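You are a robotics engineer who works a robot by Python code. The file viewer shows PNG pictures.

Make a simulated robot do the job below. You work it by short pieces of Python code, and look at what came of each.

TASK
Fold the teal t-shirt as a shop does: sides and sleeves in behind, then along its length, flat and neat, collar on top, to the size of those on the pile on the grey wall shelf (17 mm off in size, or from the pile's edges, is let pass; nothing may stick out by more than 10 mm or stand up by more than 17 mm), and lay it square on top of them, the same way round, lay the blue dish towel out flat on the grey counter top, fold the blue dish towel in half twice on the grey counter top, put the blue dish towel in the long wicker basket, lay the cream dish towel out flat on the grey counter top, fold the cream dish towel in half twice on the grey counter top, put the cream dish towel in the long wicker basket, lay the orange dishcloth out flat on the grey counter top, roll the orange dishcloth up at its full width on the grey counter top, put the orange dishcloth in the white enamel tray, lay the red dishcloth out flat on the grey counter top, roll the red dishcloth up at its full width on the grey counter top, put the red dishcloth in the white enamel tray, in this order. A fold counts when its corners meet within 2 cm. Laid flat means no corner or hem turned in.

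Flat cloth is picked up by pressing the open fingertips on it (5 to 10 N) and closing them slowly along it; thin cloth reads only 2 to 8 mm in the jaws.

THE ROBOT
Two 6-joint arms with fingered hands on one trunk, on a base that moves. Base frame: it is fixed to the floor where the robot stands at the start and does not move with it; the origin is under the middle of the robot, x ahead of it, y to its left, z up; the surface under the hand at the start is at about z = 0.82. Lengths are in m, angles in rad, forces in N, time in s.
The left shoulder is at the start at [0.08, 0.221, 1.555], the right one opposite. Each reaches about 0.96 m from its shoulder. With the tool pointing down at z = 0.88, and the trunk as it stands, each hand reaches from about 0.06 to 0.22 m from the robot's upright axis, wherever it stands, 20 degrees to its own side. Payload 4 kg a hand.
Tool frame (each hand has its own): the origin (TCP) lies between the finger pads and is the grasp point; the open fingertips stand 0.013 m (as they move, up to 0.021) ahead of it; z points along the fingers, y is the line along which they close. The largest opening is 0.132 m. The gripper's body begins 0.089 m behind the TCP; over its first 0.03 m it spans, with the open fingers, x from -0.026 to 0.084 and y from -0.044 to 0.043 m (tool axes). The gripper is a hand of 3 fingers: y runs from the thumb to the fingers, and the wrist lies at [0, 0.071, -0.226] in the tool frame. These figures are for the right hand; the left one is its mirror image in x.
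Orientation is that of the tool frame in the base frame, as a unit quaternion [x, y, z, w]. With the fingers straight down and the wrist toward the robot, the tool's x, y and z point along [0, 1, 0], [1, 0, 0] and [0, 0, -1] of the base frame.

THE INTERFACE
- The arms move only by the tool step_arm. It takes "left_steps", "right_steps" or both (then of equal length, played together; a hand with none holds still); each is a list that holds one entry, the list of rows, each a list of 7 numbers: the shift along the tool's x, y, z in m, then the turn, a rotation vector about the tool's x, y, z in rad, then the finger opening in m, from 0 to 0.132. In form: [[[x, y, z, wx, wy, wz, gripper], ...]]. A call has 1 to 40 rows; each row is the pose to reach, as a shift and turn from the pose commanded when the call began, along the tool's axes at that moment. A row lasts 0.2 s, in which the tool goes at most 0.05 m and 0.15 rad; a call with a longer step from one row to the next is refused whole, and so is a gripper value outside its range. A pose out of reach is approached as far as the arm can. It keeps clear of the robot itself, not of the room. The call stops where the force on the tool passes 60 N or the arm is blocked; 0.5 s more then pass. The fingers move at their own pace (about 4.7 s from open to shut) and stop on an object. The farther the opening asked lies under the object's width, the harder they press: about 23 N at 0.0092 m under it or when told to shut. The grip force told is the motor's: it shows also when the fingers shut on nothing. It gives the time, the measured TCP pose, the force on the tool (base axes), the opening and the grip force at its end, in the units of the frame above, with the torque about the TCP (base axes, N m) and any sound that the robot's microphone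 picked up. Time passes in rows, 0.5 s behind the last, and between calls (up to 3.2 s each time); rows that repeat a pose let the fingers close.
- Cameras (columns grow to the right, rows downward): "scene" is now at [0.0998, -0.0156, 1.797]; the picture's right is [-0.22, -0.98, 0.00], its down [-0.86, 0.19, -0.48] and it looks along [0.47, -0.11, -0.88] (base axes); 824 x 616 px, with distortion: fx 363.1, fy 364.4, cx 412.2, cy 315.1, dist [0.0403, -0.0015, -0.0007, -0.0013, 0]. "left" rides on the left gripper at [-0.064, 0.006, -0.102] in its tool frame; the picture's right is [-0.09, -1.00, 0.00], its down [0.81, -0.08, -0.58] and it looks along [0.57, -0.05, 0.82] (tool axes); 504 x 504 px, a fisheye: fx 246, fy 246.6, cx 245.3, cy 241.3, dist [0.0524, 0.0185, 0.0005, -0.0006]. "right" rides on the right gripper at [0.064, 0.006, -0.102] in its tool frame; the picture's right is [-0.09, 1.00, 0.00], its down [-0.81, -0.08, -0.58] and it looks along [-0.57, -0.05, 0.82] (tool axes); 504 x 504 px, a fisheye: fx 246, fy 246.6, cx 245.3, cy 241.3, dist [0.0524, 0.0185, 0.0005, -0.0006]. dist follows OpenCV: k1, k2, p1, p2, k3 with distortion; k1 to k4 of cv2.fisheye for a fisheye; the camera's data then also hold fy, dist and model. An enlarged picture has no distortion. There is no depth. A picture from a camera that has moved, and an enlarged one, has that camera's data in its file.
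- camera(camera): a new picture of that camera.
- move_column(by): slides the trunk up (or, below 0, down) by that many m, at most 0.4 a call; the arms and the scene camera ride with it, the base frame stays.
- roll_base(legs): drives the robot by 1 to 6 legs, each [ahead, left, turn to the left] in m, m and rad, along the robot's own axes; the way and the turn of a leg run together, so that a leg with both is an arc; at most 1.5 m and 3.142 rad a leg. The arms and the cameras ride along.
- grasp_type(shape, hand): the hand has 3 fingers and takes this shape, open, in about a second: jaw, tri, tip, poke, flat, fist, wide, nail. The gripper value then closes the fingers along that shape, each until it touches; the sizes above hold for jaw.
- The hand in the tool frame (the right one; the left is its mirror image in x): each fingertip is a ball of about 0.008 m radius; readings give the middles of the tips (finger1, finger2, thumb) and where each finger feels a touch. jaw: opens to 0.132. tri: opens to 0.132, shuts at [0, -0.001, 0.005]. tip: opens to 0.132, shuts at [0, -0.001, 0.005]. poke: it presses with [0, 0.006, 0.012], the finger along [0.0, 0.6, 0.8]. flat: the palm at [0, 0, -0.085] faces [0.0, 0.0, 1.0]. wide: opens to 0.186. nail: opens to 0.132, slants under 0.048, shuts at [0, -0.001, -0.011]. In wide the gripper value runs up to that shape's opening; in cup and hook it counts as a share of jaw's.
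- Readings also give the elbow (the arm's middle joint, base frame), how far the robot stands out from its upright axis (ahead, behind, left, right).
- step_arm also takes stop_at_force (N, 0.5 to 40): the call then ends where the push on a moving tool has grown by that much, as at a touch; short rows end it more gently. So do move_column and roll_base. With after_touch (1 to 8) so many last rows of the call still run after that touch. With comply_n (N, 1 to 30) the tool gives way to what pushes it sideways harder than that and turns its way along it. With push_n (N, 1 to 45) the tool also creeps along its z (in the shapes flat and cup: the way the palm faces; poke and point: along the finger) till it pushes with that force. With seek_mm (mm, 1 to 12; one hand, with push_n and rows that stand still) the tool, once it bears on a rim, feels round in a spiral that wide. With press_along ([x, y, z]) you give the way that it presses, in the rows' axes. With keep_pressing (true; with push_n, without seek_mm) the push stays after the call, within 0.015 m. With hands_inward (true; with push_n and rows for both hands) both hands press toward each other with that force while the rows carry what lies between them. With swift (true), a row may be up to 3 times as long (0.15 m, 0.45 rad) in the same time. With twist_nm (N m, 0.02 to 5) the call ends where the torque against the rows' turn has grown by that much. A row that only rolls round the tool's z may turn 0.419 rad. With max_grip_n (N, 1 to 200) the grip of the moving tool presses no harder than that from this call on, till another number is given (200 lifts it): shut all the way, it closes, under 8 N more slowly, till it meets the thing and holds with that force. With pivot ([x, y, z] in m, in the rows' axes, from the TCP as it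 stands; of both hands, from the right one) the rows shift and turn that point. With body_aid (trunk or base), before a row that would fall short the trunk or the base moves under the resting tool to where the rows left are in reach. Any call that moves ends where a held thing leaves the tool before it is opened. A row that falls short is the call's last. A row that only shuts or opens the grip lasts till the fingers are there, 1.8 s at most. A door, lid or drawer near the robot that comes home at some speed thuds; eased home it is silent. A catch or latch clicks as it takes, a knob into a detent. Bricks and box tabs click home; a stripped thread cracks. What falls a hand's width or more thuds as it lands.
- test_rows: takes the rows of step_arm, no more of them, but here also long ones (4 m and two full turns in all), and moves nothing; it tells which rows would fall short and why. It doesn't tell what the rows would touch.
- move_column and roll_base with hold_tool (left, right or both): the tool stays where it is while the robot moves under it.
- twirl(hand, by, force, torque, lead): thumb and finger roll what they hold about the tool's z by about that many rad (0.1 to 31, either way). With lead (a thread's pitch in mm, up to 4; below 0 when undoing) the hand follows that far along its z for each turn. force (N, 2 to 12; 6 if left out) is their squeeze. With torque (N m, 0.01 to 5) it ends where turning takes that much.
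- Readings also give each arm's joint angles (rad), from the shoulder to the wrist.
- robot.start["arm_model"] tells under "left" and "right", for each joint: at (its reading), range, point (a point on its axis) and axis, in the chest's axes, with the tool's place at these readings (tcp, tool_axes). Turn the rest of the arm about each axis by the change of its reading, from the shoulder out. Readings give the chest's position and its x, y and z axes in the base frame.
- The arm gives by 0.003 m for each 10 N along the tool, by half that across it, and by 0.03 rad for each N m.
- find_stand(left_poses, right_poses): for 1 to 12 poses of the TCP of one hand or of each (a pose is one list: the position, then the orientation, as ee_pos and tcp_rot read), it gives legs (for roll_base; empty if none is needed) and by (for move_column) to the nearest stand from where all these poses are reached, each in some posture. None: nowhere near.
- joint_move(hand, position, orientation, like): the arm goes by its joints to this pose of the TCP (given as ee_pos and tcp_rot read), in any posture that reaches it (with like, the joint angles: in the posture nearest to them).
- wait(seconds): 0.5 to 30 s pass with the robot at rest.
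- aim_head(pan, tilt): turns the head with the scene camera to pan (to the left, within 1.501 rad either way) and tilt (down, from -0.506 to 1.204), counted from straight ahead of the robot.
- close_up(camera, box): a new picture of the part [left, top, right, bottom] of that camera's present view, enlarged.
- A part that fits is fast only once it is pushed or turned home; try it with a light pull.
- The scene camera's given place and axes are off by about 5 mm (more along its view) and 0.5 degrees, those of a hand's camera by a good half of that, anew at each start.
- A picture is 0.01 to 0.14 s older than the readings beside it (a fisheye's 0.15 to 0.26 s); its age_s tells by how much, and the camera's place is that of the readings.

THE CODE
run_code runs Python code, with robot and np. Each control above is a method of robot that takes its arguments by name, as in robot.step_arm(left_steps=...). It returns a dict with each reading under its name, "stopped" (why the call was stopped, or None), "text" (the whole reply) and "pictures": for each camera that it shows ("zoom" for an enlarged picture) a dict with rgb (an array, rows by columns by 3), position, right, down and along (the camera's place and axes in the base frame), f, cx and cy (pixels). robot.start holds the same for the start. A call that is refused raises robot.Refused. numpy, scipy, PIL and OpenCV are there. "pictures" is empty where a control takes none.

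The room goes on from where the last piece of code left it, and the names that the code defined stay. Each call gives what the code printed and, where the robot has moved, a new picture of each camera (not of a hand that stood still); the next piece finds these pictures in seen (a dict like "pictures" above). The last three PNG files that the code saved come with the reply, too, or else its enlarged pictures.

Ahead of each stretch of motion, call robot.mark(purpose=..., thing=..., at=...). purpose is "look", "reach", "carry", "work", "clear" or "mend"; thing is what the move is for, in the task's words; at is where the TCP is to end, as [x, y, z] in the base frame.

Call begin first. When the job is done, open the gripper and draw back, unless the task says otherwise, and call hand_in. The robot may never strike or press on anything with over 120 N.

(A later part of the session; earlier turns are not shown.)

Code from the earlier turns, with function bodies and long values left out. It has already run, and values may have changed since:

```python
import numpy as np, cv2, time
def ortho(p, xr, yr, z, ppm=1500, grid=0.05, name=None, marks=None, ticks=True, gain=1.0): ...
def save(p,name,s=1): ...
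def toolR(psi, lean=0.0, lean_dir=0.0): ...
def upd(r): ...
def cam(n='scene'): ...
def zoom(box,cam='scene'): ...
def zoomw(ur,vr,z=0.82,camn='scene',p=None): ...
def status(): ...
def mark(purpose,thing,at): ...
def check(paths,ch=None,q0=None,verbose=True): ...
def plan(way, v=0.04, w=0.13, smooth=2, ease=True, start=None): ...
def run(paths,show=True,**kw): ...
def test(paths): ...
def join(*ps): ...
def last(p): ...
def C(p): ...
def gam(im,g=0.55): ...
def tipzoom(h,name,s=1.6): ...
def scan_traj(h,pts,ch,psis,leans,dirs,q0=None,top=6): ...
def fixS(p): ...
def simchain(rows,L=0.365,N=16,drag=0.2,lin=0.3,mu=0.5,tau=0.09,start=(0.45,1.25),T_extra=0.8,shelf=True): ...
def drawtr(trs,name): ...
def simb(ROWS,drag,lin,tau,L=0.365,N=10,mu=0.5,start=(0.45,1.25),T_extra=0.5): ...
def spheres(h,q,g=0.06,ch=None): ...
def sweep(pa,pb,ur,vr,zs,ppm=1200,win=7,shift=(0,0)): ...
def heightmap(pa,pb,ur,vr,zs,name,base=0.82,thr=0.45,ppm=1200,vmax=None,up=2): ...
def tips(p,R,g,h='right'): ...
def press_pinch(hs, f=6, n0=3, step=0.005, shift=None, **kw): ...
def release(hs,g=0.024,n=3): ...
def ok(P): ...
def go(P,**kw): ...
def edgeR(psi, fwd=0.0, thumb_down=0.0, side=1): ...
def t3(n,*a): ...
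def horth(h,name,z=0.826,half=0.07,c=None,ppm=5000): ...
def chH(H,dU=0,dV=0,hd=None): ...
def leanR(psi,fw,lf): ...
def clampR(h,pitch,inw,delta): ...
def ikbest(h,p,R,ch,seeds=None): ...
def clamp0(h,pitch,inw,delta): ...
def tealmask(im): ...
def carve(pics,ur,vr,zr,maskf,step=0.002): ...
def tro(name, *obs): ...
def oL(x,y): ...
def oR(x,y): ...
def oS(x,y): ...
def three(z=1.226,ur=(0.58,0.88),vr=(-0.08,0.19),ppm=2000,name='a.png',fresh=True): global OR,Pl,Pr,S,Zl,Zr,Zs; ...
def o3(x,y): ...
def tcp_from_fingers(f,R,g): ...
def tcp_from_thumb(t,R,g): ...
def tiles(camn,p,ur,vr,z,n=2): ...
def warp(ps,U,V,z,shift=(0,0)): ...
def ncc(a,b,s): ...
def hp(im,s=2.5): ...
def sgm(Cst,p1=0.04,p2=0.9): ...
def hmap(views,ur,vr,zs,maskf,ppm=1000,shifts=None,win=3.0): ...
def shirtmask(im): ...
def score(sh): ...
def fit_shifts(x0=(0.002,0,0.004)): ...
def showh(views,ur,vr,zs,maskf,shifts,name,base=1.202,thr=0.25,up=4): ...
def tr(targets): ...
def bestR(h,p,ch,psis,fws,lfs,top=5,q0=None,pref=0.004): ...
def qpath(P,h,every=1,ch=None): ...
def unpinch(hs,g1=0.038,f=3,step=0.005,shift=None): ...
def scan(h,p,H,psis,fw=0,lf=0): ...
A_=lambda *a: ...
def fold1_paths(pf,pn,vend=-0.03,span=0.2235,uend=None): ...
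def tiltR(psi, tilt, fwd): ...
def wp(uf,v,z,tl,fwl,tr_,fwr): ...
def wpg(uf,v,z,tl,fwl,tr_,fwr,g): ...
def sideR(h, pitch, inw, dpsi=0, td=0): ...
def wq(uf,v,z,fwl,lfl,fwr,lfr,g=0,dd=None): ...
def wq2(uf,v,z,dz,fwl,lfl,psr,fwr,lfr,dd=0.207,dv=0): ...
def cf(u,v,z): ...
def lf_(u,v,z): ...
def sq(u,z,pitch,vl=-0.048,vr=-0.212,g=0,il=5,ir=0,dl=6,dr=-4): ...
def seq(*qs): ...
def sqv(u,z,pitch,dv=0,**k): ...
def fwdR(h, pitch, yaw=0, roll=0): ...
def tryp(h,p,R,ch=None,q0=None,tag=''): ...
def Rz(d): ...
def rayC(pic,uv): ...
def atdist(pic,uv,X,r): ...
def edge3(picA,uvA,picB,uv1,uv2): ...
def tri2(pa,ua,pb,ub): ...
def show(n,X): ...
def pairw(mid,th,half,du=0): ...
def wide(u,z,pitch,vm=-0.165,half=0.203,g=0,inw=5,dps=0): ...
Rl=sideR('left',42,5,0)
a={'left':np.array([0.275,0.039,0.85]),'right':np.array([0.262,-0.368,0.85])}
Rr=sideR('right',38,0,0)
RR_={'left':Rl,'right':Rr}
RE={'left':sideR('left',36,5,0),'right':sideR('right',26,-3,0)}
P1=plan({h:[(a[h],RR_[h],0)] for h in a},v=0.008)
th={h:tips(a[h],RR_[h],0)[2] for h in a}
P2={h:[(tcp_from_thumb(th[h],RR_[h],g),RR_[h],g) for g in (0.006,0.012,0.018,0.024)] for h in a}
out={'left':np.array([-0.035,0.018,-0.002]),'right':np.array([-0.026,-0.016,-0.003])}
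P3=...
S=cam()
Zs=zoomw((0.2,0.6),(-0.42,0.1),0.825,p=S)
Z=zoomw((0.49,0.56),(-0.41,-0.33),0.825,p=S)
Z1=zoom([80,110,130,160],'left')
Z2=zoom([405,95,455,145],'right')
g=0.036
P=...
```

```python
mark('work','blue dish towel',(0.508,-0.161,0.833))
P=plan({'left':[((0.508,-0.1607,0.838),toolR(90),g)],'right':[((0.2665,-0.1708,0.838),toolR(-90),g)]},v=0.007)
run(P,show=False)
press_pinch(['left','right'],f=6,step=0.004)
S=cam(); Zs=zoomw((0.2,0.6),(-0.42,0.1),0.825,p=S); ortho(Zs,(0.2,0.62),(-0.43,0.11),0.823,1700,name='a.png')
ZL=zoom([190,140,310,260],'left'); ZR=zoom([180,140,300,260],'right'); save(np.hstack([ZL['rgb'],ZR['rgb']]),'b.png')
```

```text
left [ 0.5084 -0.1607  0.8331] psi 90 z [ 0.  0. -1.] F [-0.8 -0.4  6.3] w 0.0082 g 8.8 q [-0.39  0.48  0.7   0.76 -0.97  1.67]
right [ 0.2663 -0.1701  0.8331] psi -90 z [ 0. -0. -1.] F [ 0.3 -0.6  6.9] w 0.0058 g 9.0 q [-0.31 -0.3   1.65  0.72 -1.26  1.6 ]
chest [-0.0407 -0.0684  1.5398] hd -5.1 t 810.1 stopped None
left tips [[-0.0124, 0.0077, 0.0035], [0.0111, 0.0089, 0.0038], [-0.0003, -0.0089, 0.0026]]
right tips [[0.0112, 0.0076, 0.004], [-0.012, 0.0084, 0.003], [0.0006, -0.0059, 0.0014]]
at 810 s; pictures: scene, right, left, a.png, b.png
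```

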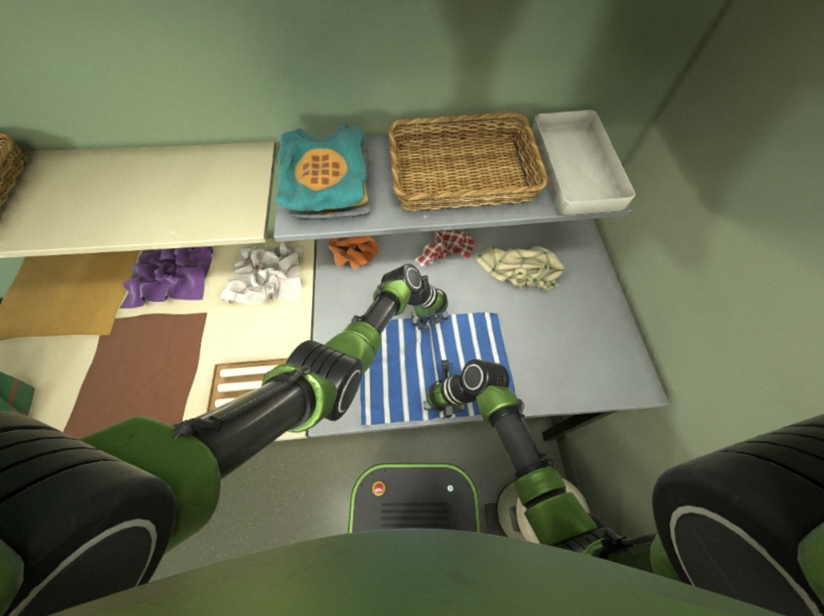

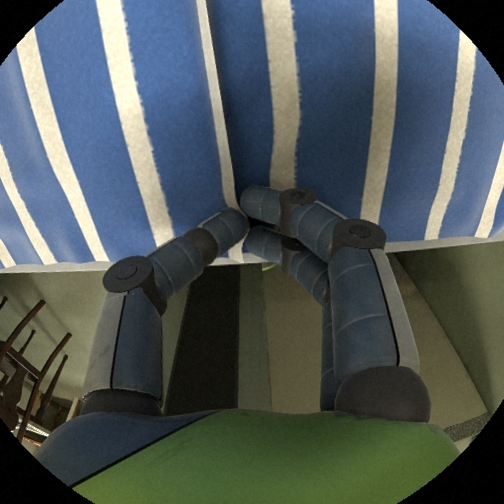

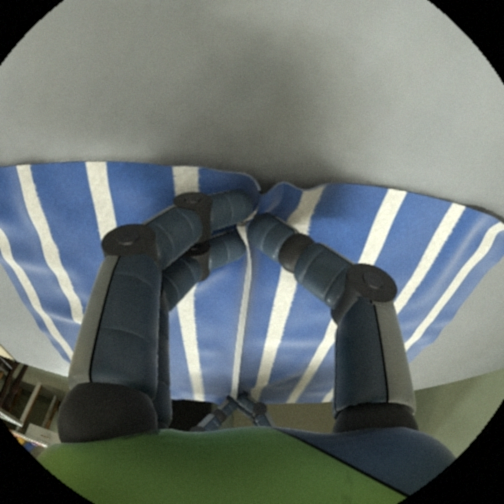

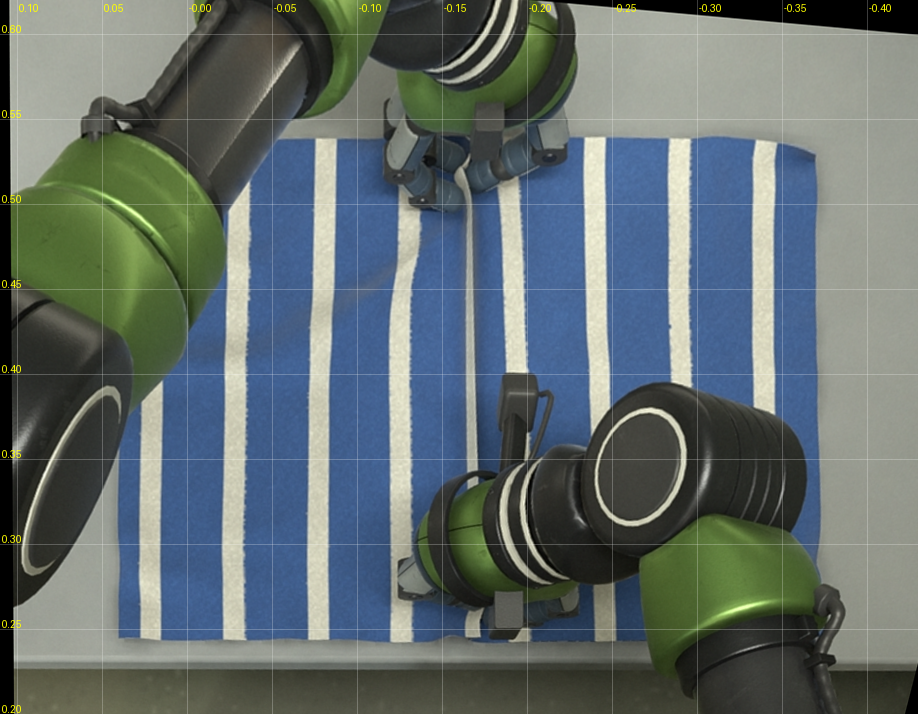

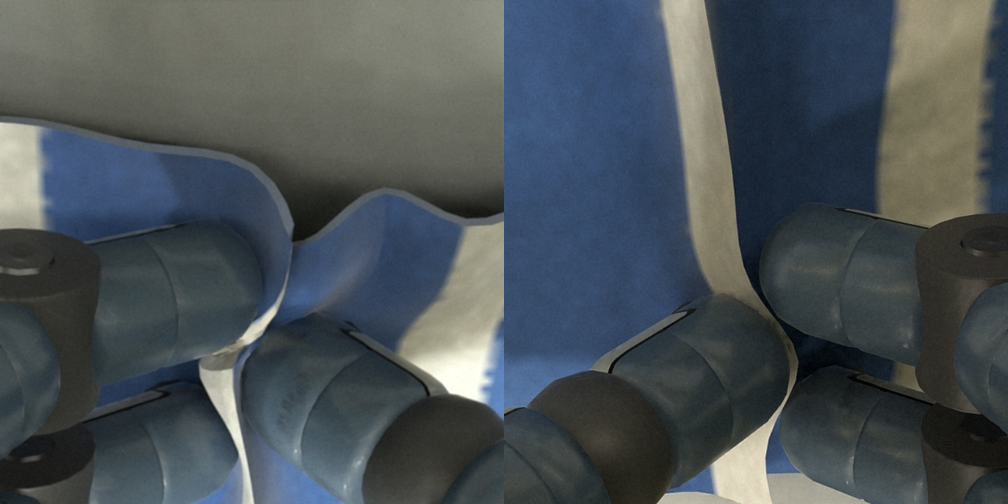

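```python
horth('left','a.png',z=0.822,half=0.075); horth('right','b.png',z=0.822,half=0.075)
Z=zoomw((0.36,0.54),(-0.22,-0.11),0.83,p=S); ortho(Z,(0.36,0.55),(-0.23,-0.10),0.823,4500,name='c.png')
```

```text
at 810 s; pictures: a.png, b.png, c.png
```

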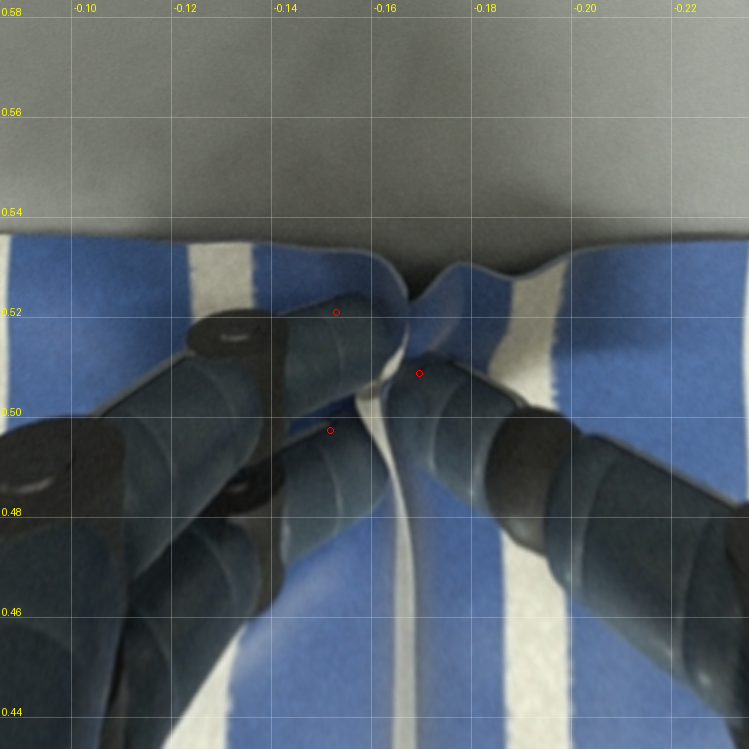

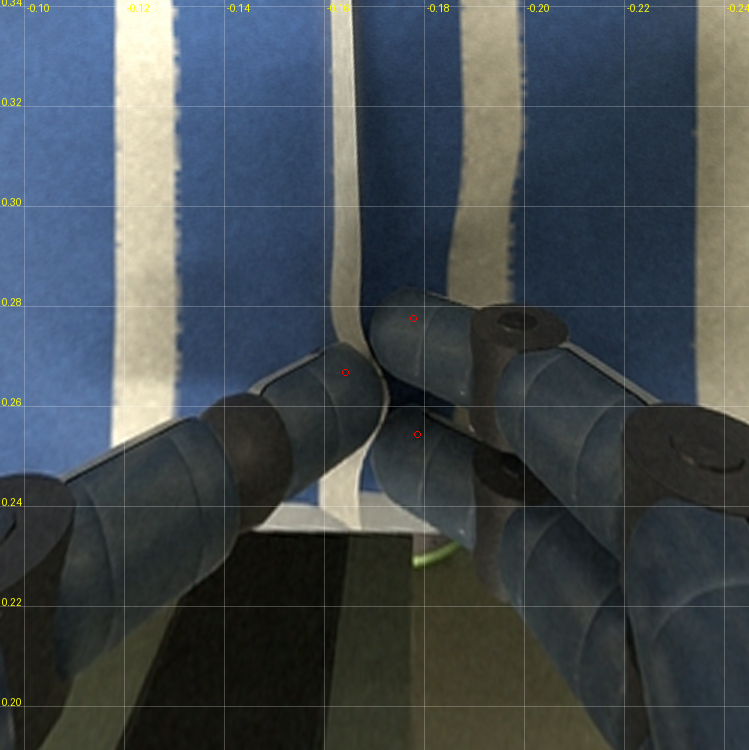

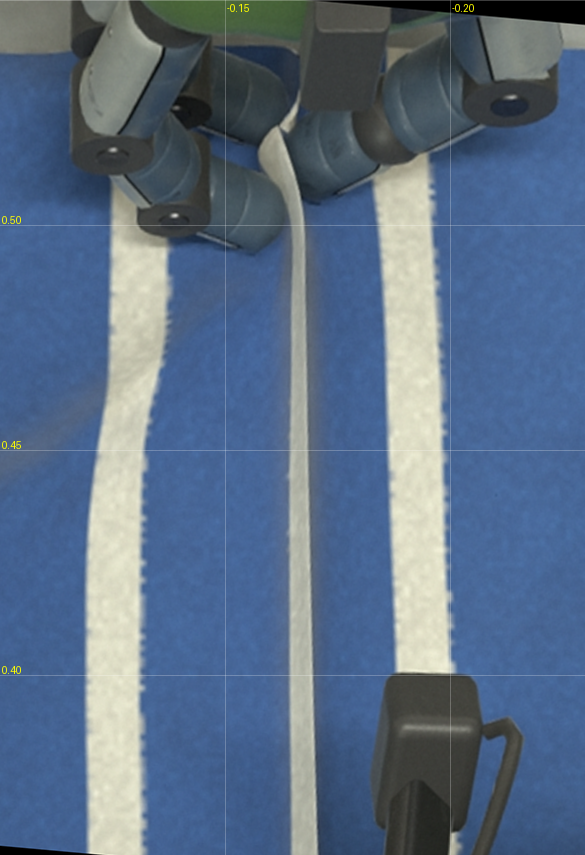

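```python
def il(v,z,fl,ll,fr,lr,ul=0.508,ur=0.2663,dv=0.0,g=0):
    return {'left':((ul,v+dv/2,z),leanR(90,fl,ll),g),'right':((ur,v-dv/2,z),leanR(-90,fr,lr),g)}
P1=plan(seq(il(-0.1655,0.86,2,0,1,0,dv=0.009),il(-0.17,0.93,14,0,6,-2,dv=0.006),il(-0.20,1.02,24,0,11,-4,dv=0.002),il(-0.26,1.06,27,-3,12,-5)),v=[0.01,0.025,0.03,0.025])
check(P1); print(ok(P1))
P2=plan(seq(il(-0.285,1.052,27,-3,12,-5),il(-0.255,1.025,25,-5,11,-7),il(-0.175,0.955,18,-14,8,-14)),v=[0.014,0.03,0.032],smooth=1,start=last(P1))
P3=plan(seq(il(-0.10,0.89,8,-24,3,-24),il(-0.06,0.856,3,-30,0,-30),il(-0.028,0.848,2,-32,0,-32)),v=[0.025,0.018,0.01],start=last(P2))
check(join(P1,P2,P3)); print(ok(join(P1,P2,P3)),len(join(P1,P2,P3)['left']))
```

```text
chk left n 14 err 0.0000 [] jmargin 0.66 dq 0.15 clear 0.022 cam/shelf@9 q [-0.65  0.28  1.6   0.31 -1.07  2.11]
 chk right n 14 err 0.0001 [] jmargin 0.15 dq 0.09 clear 0.032 tknuckle/counter@0 q [-0.01 -0.44  2.42  0.64 -1.78  1.62]
 arms apart 0.067 hand/cam@13
True
 chk left n 35 err 0.0001 [] jmargin 0.59 dq 0.15 clear 0.012 fknuckle/counter@34 q [ 0.1   0.35  0.7   1.3  -1.41  1.05]
 chk right n 35 err 0.0001 [] jmargin 0.15 dq 0.14 clear 0.012 tknuckle/counter@34 q [-1.01  0.11  1.29  0.09 -1.29  2.47]
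 arms apart 0.035 fore/wrist@34
True 35
at 810 s; pictures: scene
```

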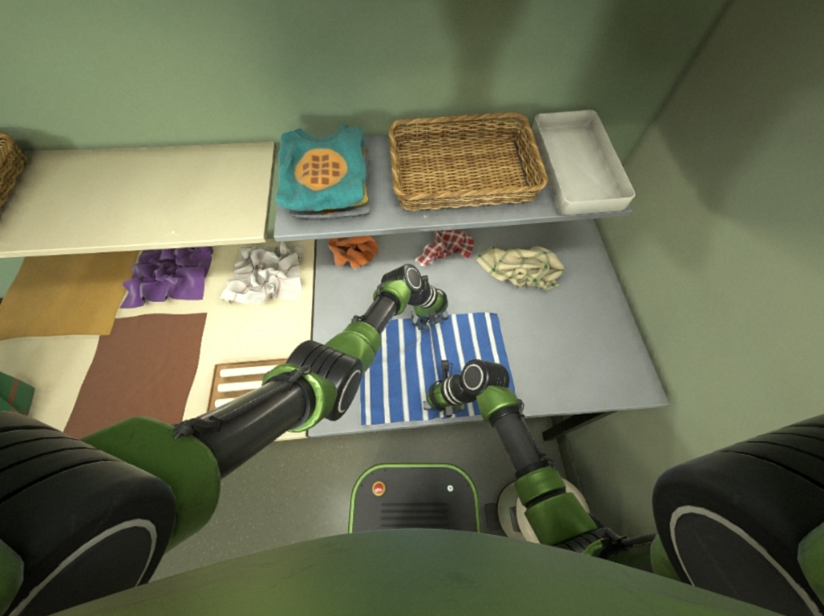

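```python
def il(v,z,fl,ll,fr,lr,ul=0.515,ur=0.2733,dv=0.0,g=0):
    return {'left':((ul,v+dv/2,z),leanR(90,fl,ll),g),'right':((ur,v-dv/2,z),leanR(-90,fr,lr),g)}
P1=plan(seq(il(-0.1655,0.86,2,0,1,0,dv=0.009,ul=0.508,ur=0.2663),il(-0.17,0.93,15,0,6,-2,dv=0.006,ul=0.51,ur=0.2683),il(-0.20,1.02,27,0,12,-4,dv=0.002),il(-0.26,1.06,31,-3,14,-5)),v=[0.01,0.025,0.03,0.025])
go(P1,minclear=0.01)
S=cam(); Zs=zoomw((0.2,0.6),(-0.36,-0.16),0.92,p=S); save(Zs['rgb'],'a.png')
```

```text
chk left n 14 err 0.0001 [] jmargin 0.66 dq 0.15 clear 0.021 cam/shelf@9 q [-0.66  0.26  1.6   0.28 -1.    2.08]
 chk right n 14 err 0.0001 [] jmargin 0.15 dq 0.09 clear 0.032 tknuckle/counter@0 q [-0.01 -0.44  2.42  0.64 -1.75  1.59]
 arms apart 0.059 wrist/cam@13
left [ 0.5143 -0.2595  1.0576] psi 89 z [ 0.51 -0.05 -0.86] F [-1.1 -1.  -0.1] w 0.0051 g 9.3 q [-0.67  0.25  1.61  0.28 -1.    2.09]
right [ 0.273  -0.2612  1.0572] psi -91 z [ 0.24 -0.08 -0.97] F [ 0.8  0.5 -0.6] w 0.0034 g 9.4 q [ 0.   -0.46  2.42  0.65 -1.74  1.58]
chest [-0.0402 -0.0688  1.5398] hd -5.1 t 813.5 stopped None
at 814 s; pictures: scene, right, left, a.png
```

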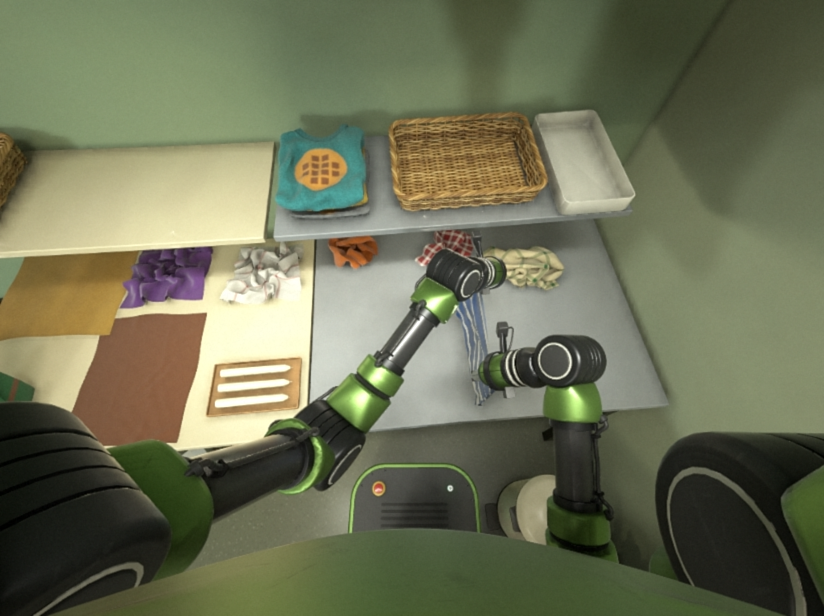

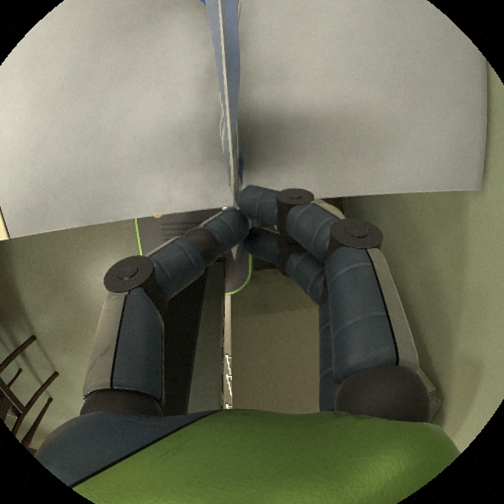

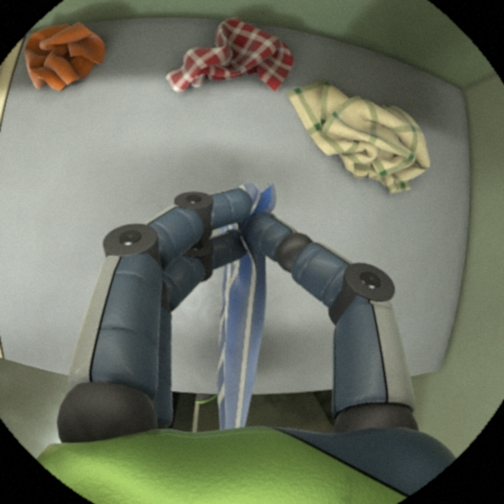

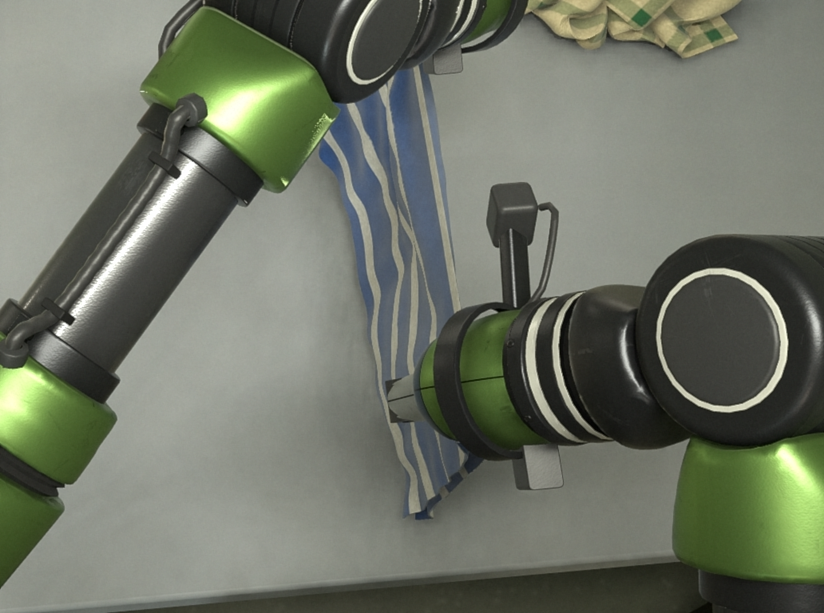

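```python
P2=plan(seq(il(-0.283,1.052,30,-3,13,-5),il(-0.255,1.026,27,-5,12,-7),il(-0.175,0.955,19,-14,8,-14)),v=[0.014,0.03,0.032],smooth=1)
go(P2,minclear=0.01)
S=cam(); Zs=zoomw((0.2,0.6),(-0.33,-0.1),0.825,p=S); ortho(Zs,(0.2,0.6),(-0.34,-0.1),0.823,2200,name='a.png')
```

```text
chk left n 8 err 0.0000 [] jmargin 0.90 dq 0.12 clear 0.019 cam/shelf@4 q [-0.38  0.15  1.44  0.83 -0.99  1.66]
 chk right n 8 err 0.0000 [] jmargin 0.16 dq 0.14 clear 0.137 tknuckle/counter@7 q [-0.53 -0.36  2.08  0.36 -1.41  1.96]
 arms apart 0.060 hand/cam@0
left [ 0.5151 -0.1747  0.9548] psi 88 z [ 0.33 -0.23 -0.92] F [-0.5 -1.3 -0.2] w 0.0051 g 9.8 q [-0.39  0.14  1.46  0.82 -0.99  1.66]
right [ 0.2733 -0.1755  0.9553] psi -91 z [ 0.14 -0.24 -0.96] F [ 0.7  0.5 -0.7] w 0.0034 g 9.2 q [-0.54 -0.36  2.09  0.35 -1.41  1.97]
chest [-0.0401 -0.0686  1.5398] hd -5.1 t 819.1 stopped None
at 819 s; pictures: scene, right, left, a.png
```

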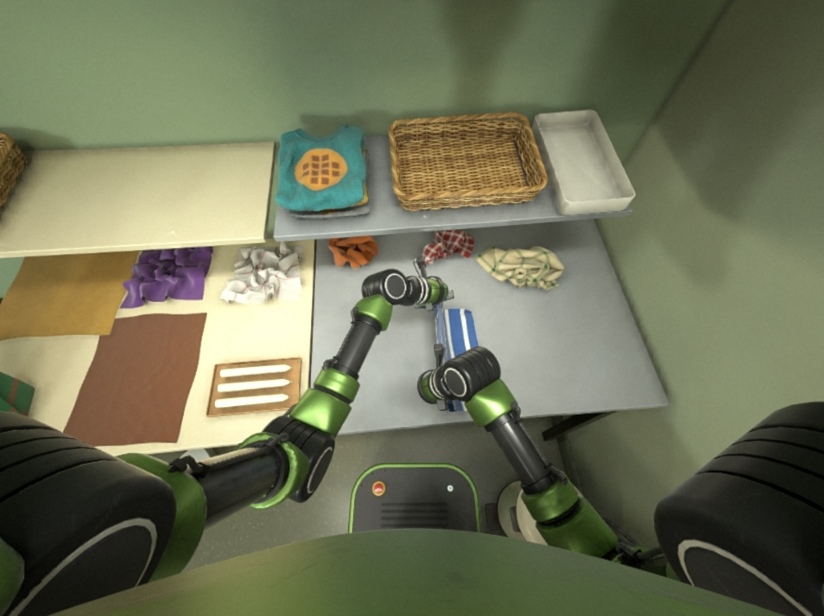

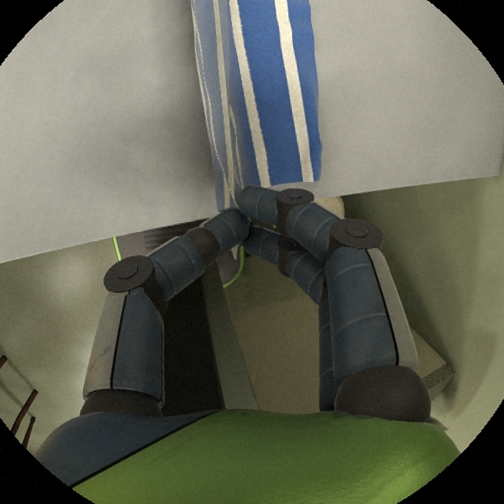

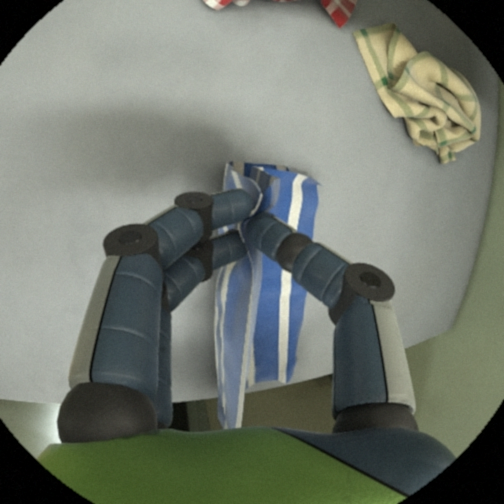

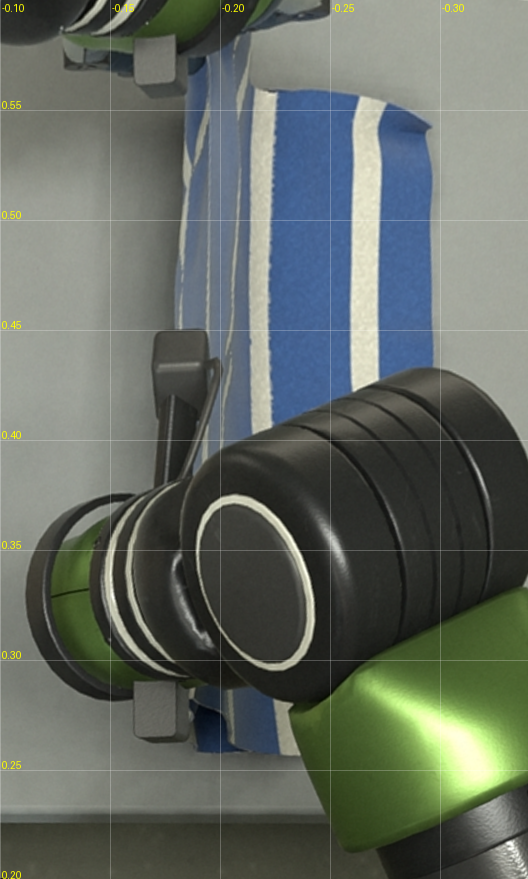

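```python
P3=plan(seq(il(-0.115,0.89,8,-24,3,-24),il(-0.075,0.856,3,-30,0,-30),il(-0.04,0.848,2,-32,0,-32)),v=[0.025,0.018,0.01])
go(P3,minclear=0.005)
S=cam(); Zs=zoomw((0.2,0.6),(-0.33,0.0),0.825,p=S); ortho(Zs,(0.2,0.6),(-0.32,0.02),0.823,2200,name='a.png')
Lp=cam('left'); Rp=cam('right')
ortho(Lp,(0.42,0.58),(-0.30,-0.02),0.824,3000,name='b.png'); ortho(Rp,(0.22,0.38),(-0.30,-0.02),0.824,3000,name='c.png')
```

```text
chk left n 13 err 0.0000 [] jmargin 0.62 dq 0.10 clear 0.012 fknuckle/counter@12 q [ 0.08  0.39  0.65  1.31 -1.39  1.04]
 chk right n 13 err 0.0000 [] jmargin 0.51 dq 0.10 clear 0.012 tknuckle/counter@12 q [-0.98  0.1   1.31  0.09 -1.3   2.44]
 arms apart 0.042 fore/wrist@12
left [ 0.5149 -0.04    0.8478] psi 89 z [ 0.03 -0.53 -0.85] F [-1.  -2.1  0. ] w 0.0051 g 9.3 q [ 0.08  0.37  0.69  1.31 -1.39  1.05]
right [ 0.2735 -0.0394  0.8475] psi -90 z [ 0.   -0.53 -0.85] F [-0.1  0.9 -0.9] w 0.0035 g 9.3 q [-0.98  0.09  1.32  0.09 -1.3   2.44]
chest [-0.039  -0.0669  1.5398] hd -5.1 t 823.0 stopped None
at 823 s; pictures: scene, right, left, a.png, b.png, c.png
```

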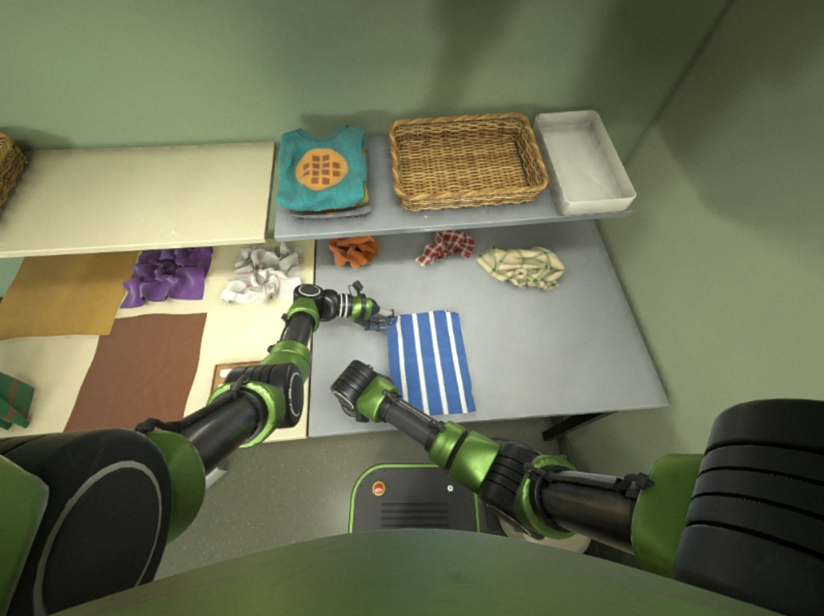

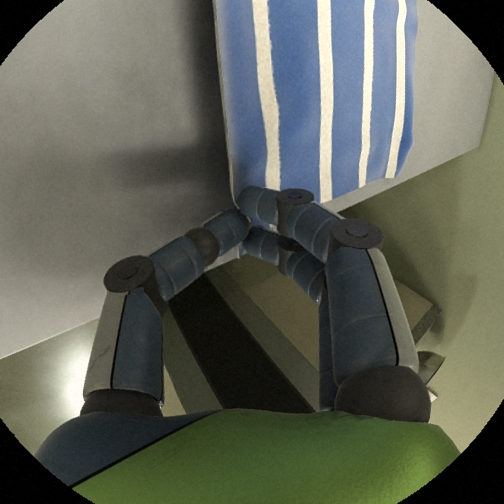

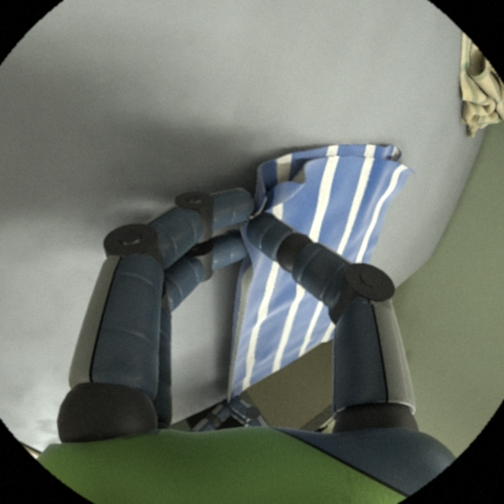

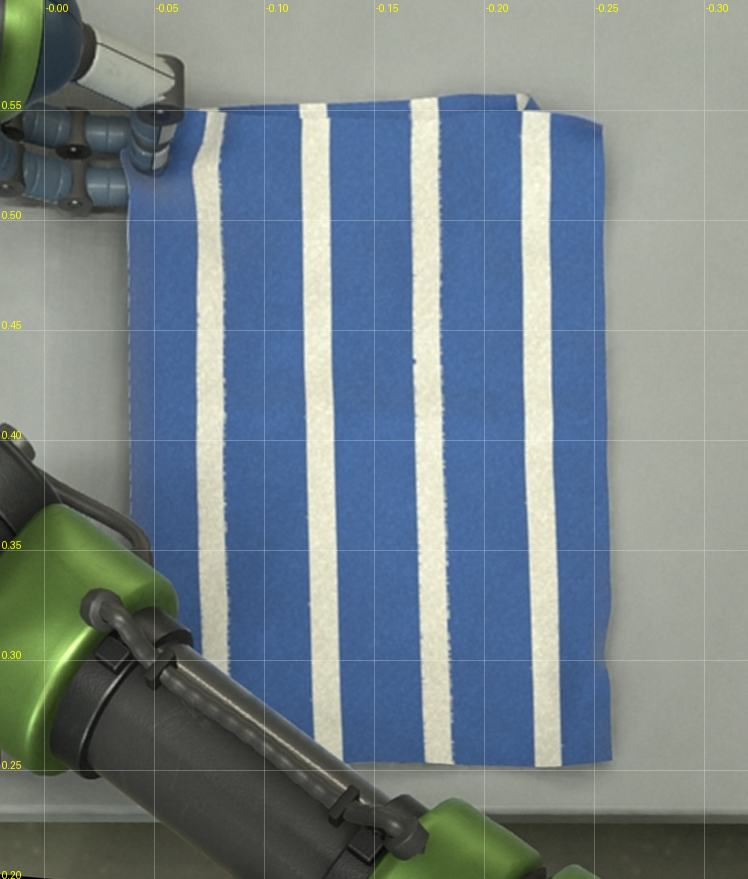

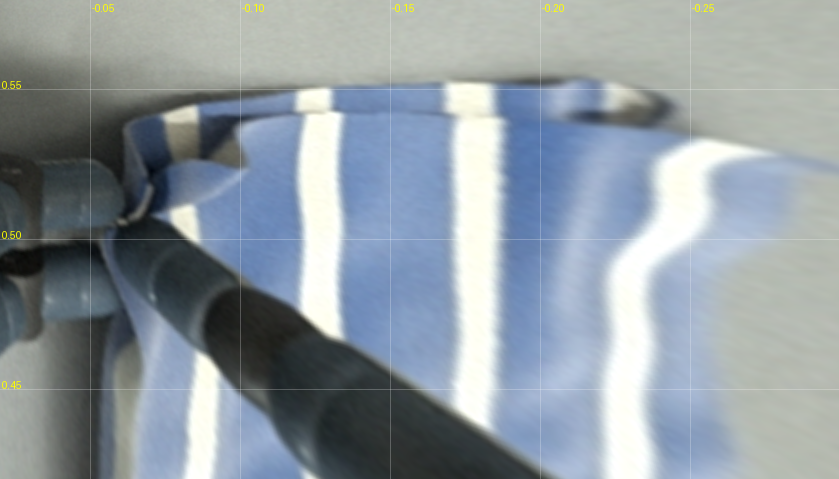

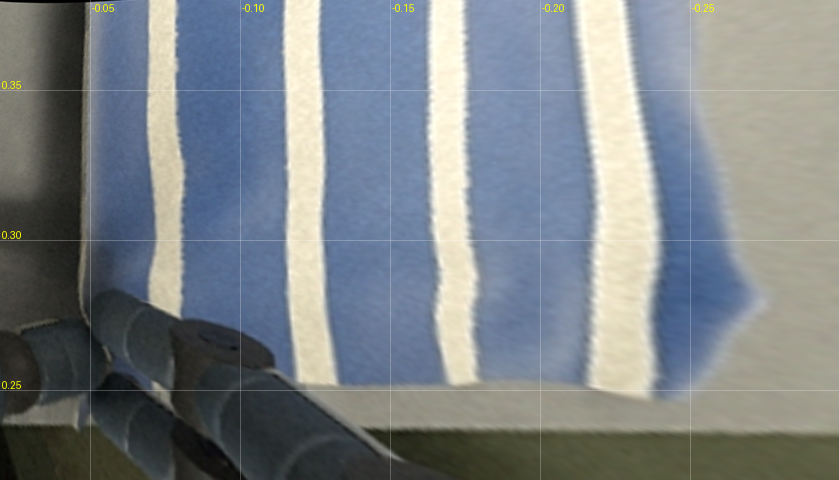

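```python
mark('mend','blue dish towel',(0.51,-0.15,0.96))
k=dict(ul=0.508,ur=0.2663)
Pa=plan(seq(il(-0.12,0.91,10,-20,4,-20),il(-0.23,1.01,23,-8,10,-9,**k),il(-0.30,1.055,27,-5,12,-6,**k)),v=[0.03,0.03,0.02])
Pw={h:[Pa[h][-1]]*3 for h in Pa}
Pb=plan(seq(il(-0.255,1.022,25,-6,11,-7,**k),il(-0.195,1.008,25,-8,11,-9,ul=0.513,ur=0.2713),il(-0.125,0.96,20,-14,8,-14,ul=0.518,ur=0.2763)),v=[0.012,0.014,0.018],smooth=1,start=last(Pa))
P=join(Pa,Pw,Pb); print(len(P['left'])); go(P,minclear=0.008)
S=cam(); Zs=zoomw((0.2,0.6),(-0.3,-0.05),0.825,p=S); ortho(Zs,(0.2,0.6),(-0.30,-0.06),0.823,2200,name='a.png')
Lp=cam('left'); Rp=cam('right')
ortho(Lp,(0.46,0.59),(-0.28,-0.10),0.824,4000,name='b.png'); ortho(Rp,(0.22,0.35),(-0.28,-0.10),0.824,4000,name='c.png')
```

```text
33
 chk left n 33 err 0.0001 [] jmargin 0.64 dq 0.17 clear 0.017 fknuckle/counter@0 q [-0.28  0.09  1.53  0.86 -1.07  1.59]
 chk right n 33 err 0.0001 [] jmargin 0.13 dq 0.15 clear 0.018 tknuckle/counter@0 q [-0.69 -0.29  2.04  0.31 -1.39  2.12]
 arms apart 0.042 fore/wrist@0
left [ 0.5183 -0.1253  0.9611] psi 88 z [ 0.34 -0.24 -0.91] F [-1.  -1.6 -0.2] w 0.0053 g 9.3 q [-0.28  0.08  1.54  0.86 -1.07  1.6 ]
right [ 0.2758 -0.1257  0.9605] psi -91 z [ 0.14 -0.24 -0.96] F [ 0.7  0.6 -0.2] w 0.0034 g 9.4 q [-0.7  -0.29  2.04  0.3  -1.39  2.13]
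chest [-0.0401 -0.0682  1.5398] hd -5.1 t 830.3 stopped None
at 830 s; pictures: scene, right, left, a.png, b.png, c.png
```

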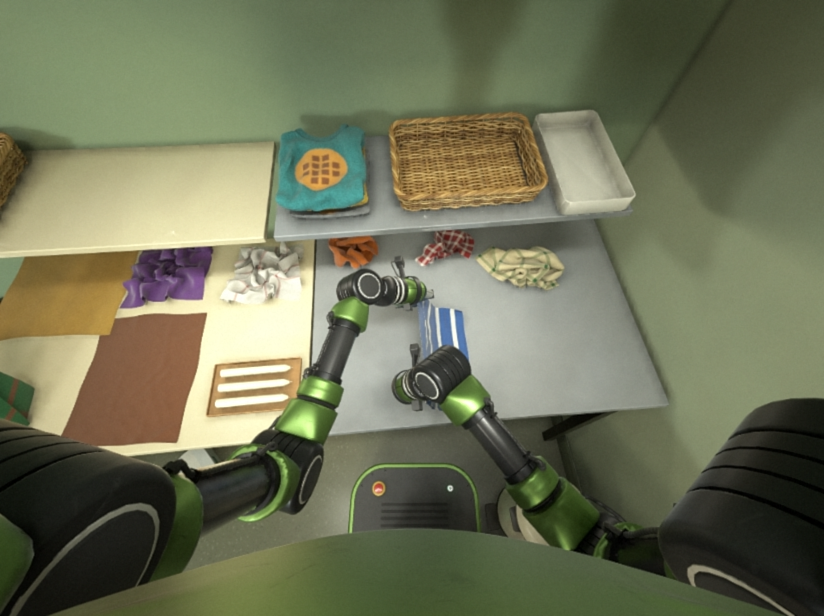

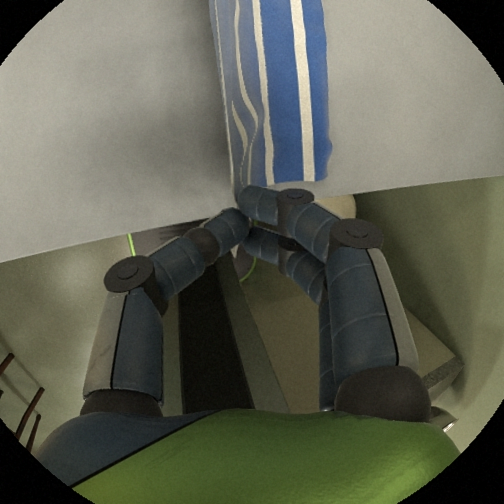

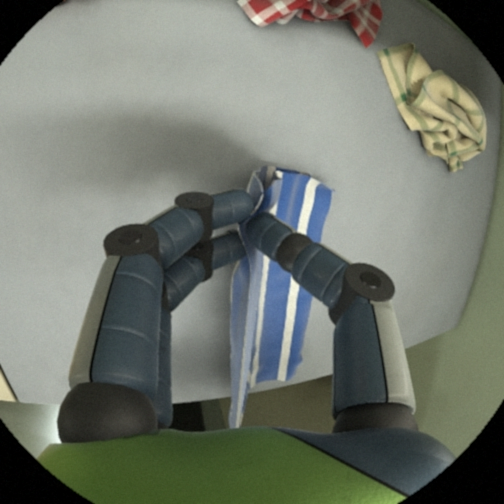

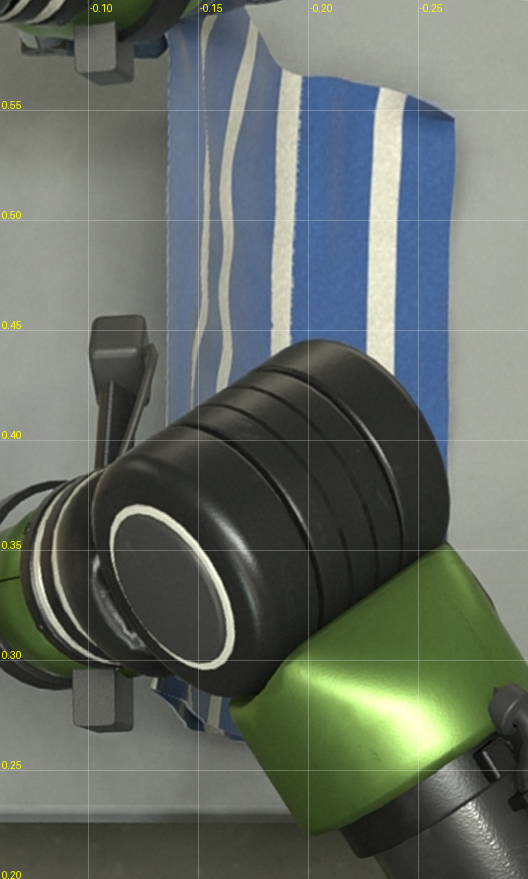

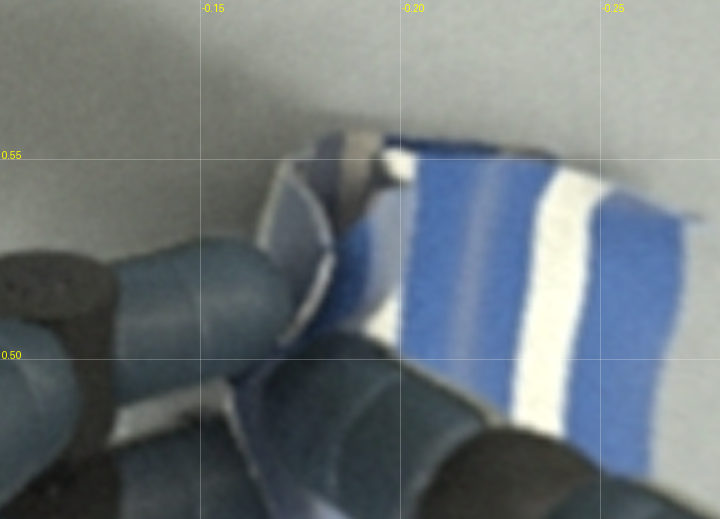

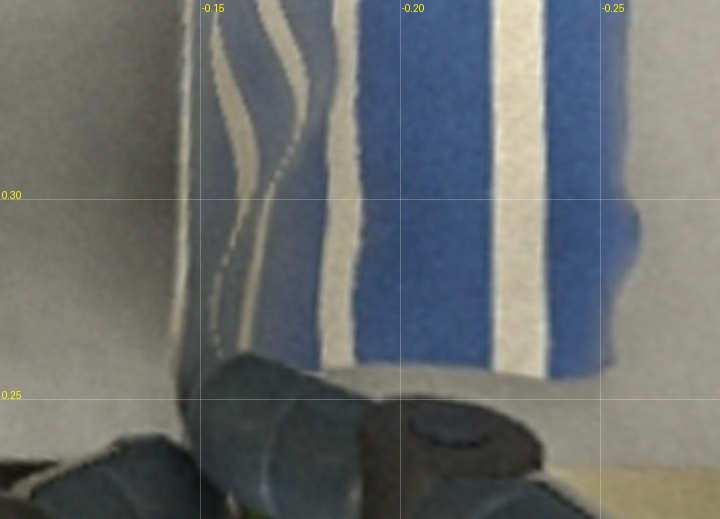

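```python
mark('work','blue dish towel',(0.518,-0.025,0.848))
k=dict(ul=0.518,ur=0.2763)
P3=plan(seq(il(-0.07,0.895,9,-24,3,-24,**k),il(-0.04,0.858,3,-30,0,-30,**k),il(-0.02,0.848,2,-32,0,-32,**k)),v=[0.022,0.016,0.01])
go(P3,minclear=0.005)
S=cam(); Zs=zoomw((0.2,0.6),(-0.3,0.02),0.825,p=S); ortho(Zs,(0.2,0.6),(-0.30,0.04),0.823,2200,name='a.png')
Z=zoomw((0.49,0.57),(-0.26,-0.14),0.825,p=S); ortho(Z,(0.49,0.58),(-0.27,-0.13),0.824,6000,name='b.png',gain=1.2)
Z=zoomw((0.24,0.32),(-0.26,-0.14),0.825,p=S); ortho(Z,(0.23,0.32),(-0.27,-0.13),0.824,6000,name='c.png',gain=1.2)
```

```text
chk left n 12 err 0.0001 [] jmargin 0.59 dq 0.12 clear 0.012 fknuckle/counter@11 q [ 0.12  0.4   0.63  1.29 -1.42  1.02]
 chk right n 12 err 0.0001 [] jmargin 0.54 dq 0.10 clear 0.012 tknuckle/counter@11 q [-1.    0.15  1.24  0.09 -1.28  2.46]
 arms apart 0.036 fore/wrist@9
left [ 0.5182 -0.0199  0.8465] psi 90 z [ 0.03 -0.53 -0.85] F [-0.8 -2.   0. ] w 0.0053 g 9.3 q [ 0.12  0.38  0.67  1.29 -1.42  1.03]
right [ 0.277  -0.0198  0.8476] psi -90 z [ 0.   -0.53 -0.85] F [-0.1  0.3 -1.7] w 0.0034 g 9.5 q [-1.    0.14  1.25  0.09 -1.28  2.47]
chest [-0.0388 -0.0668  1.5398] hd -5.1 t 833.2 stopped None
at 833 s; pictures: scene, right, left, a.png, b.png, c.png
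```

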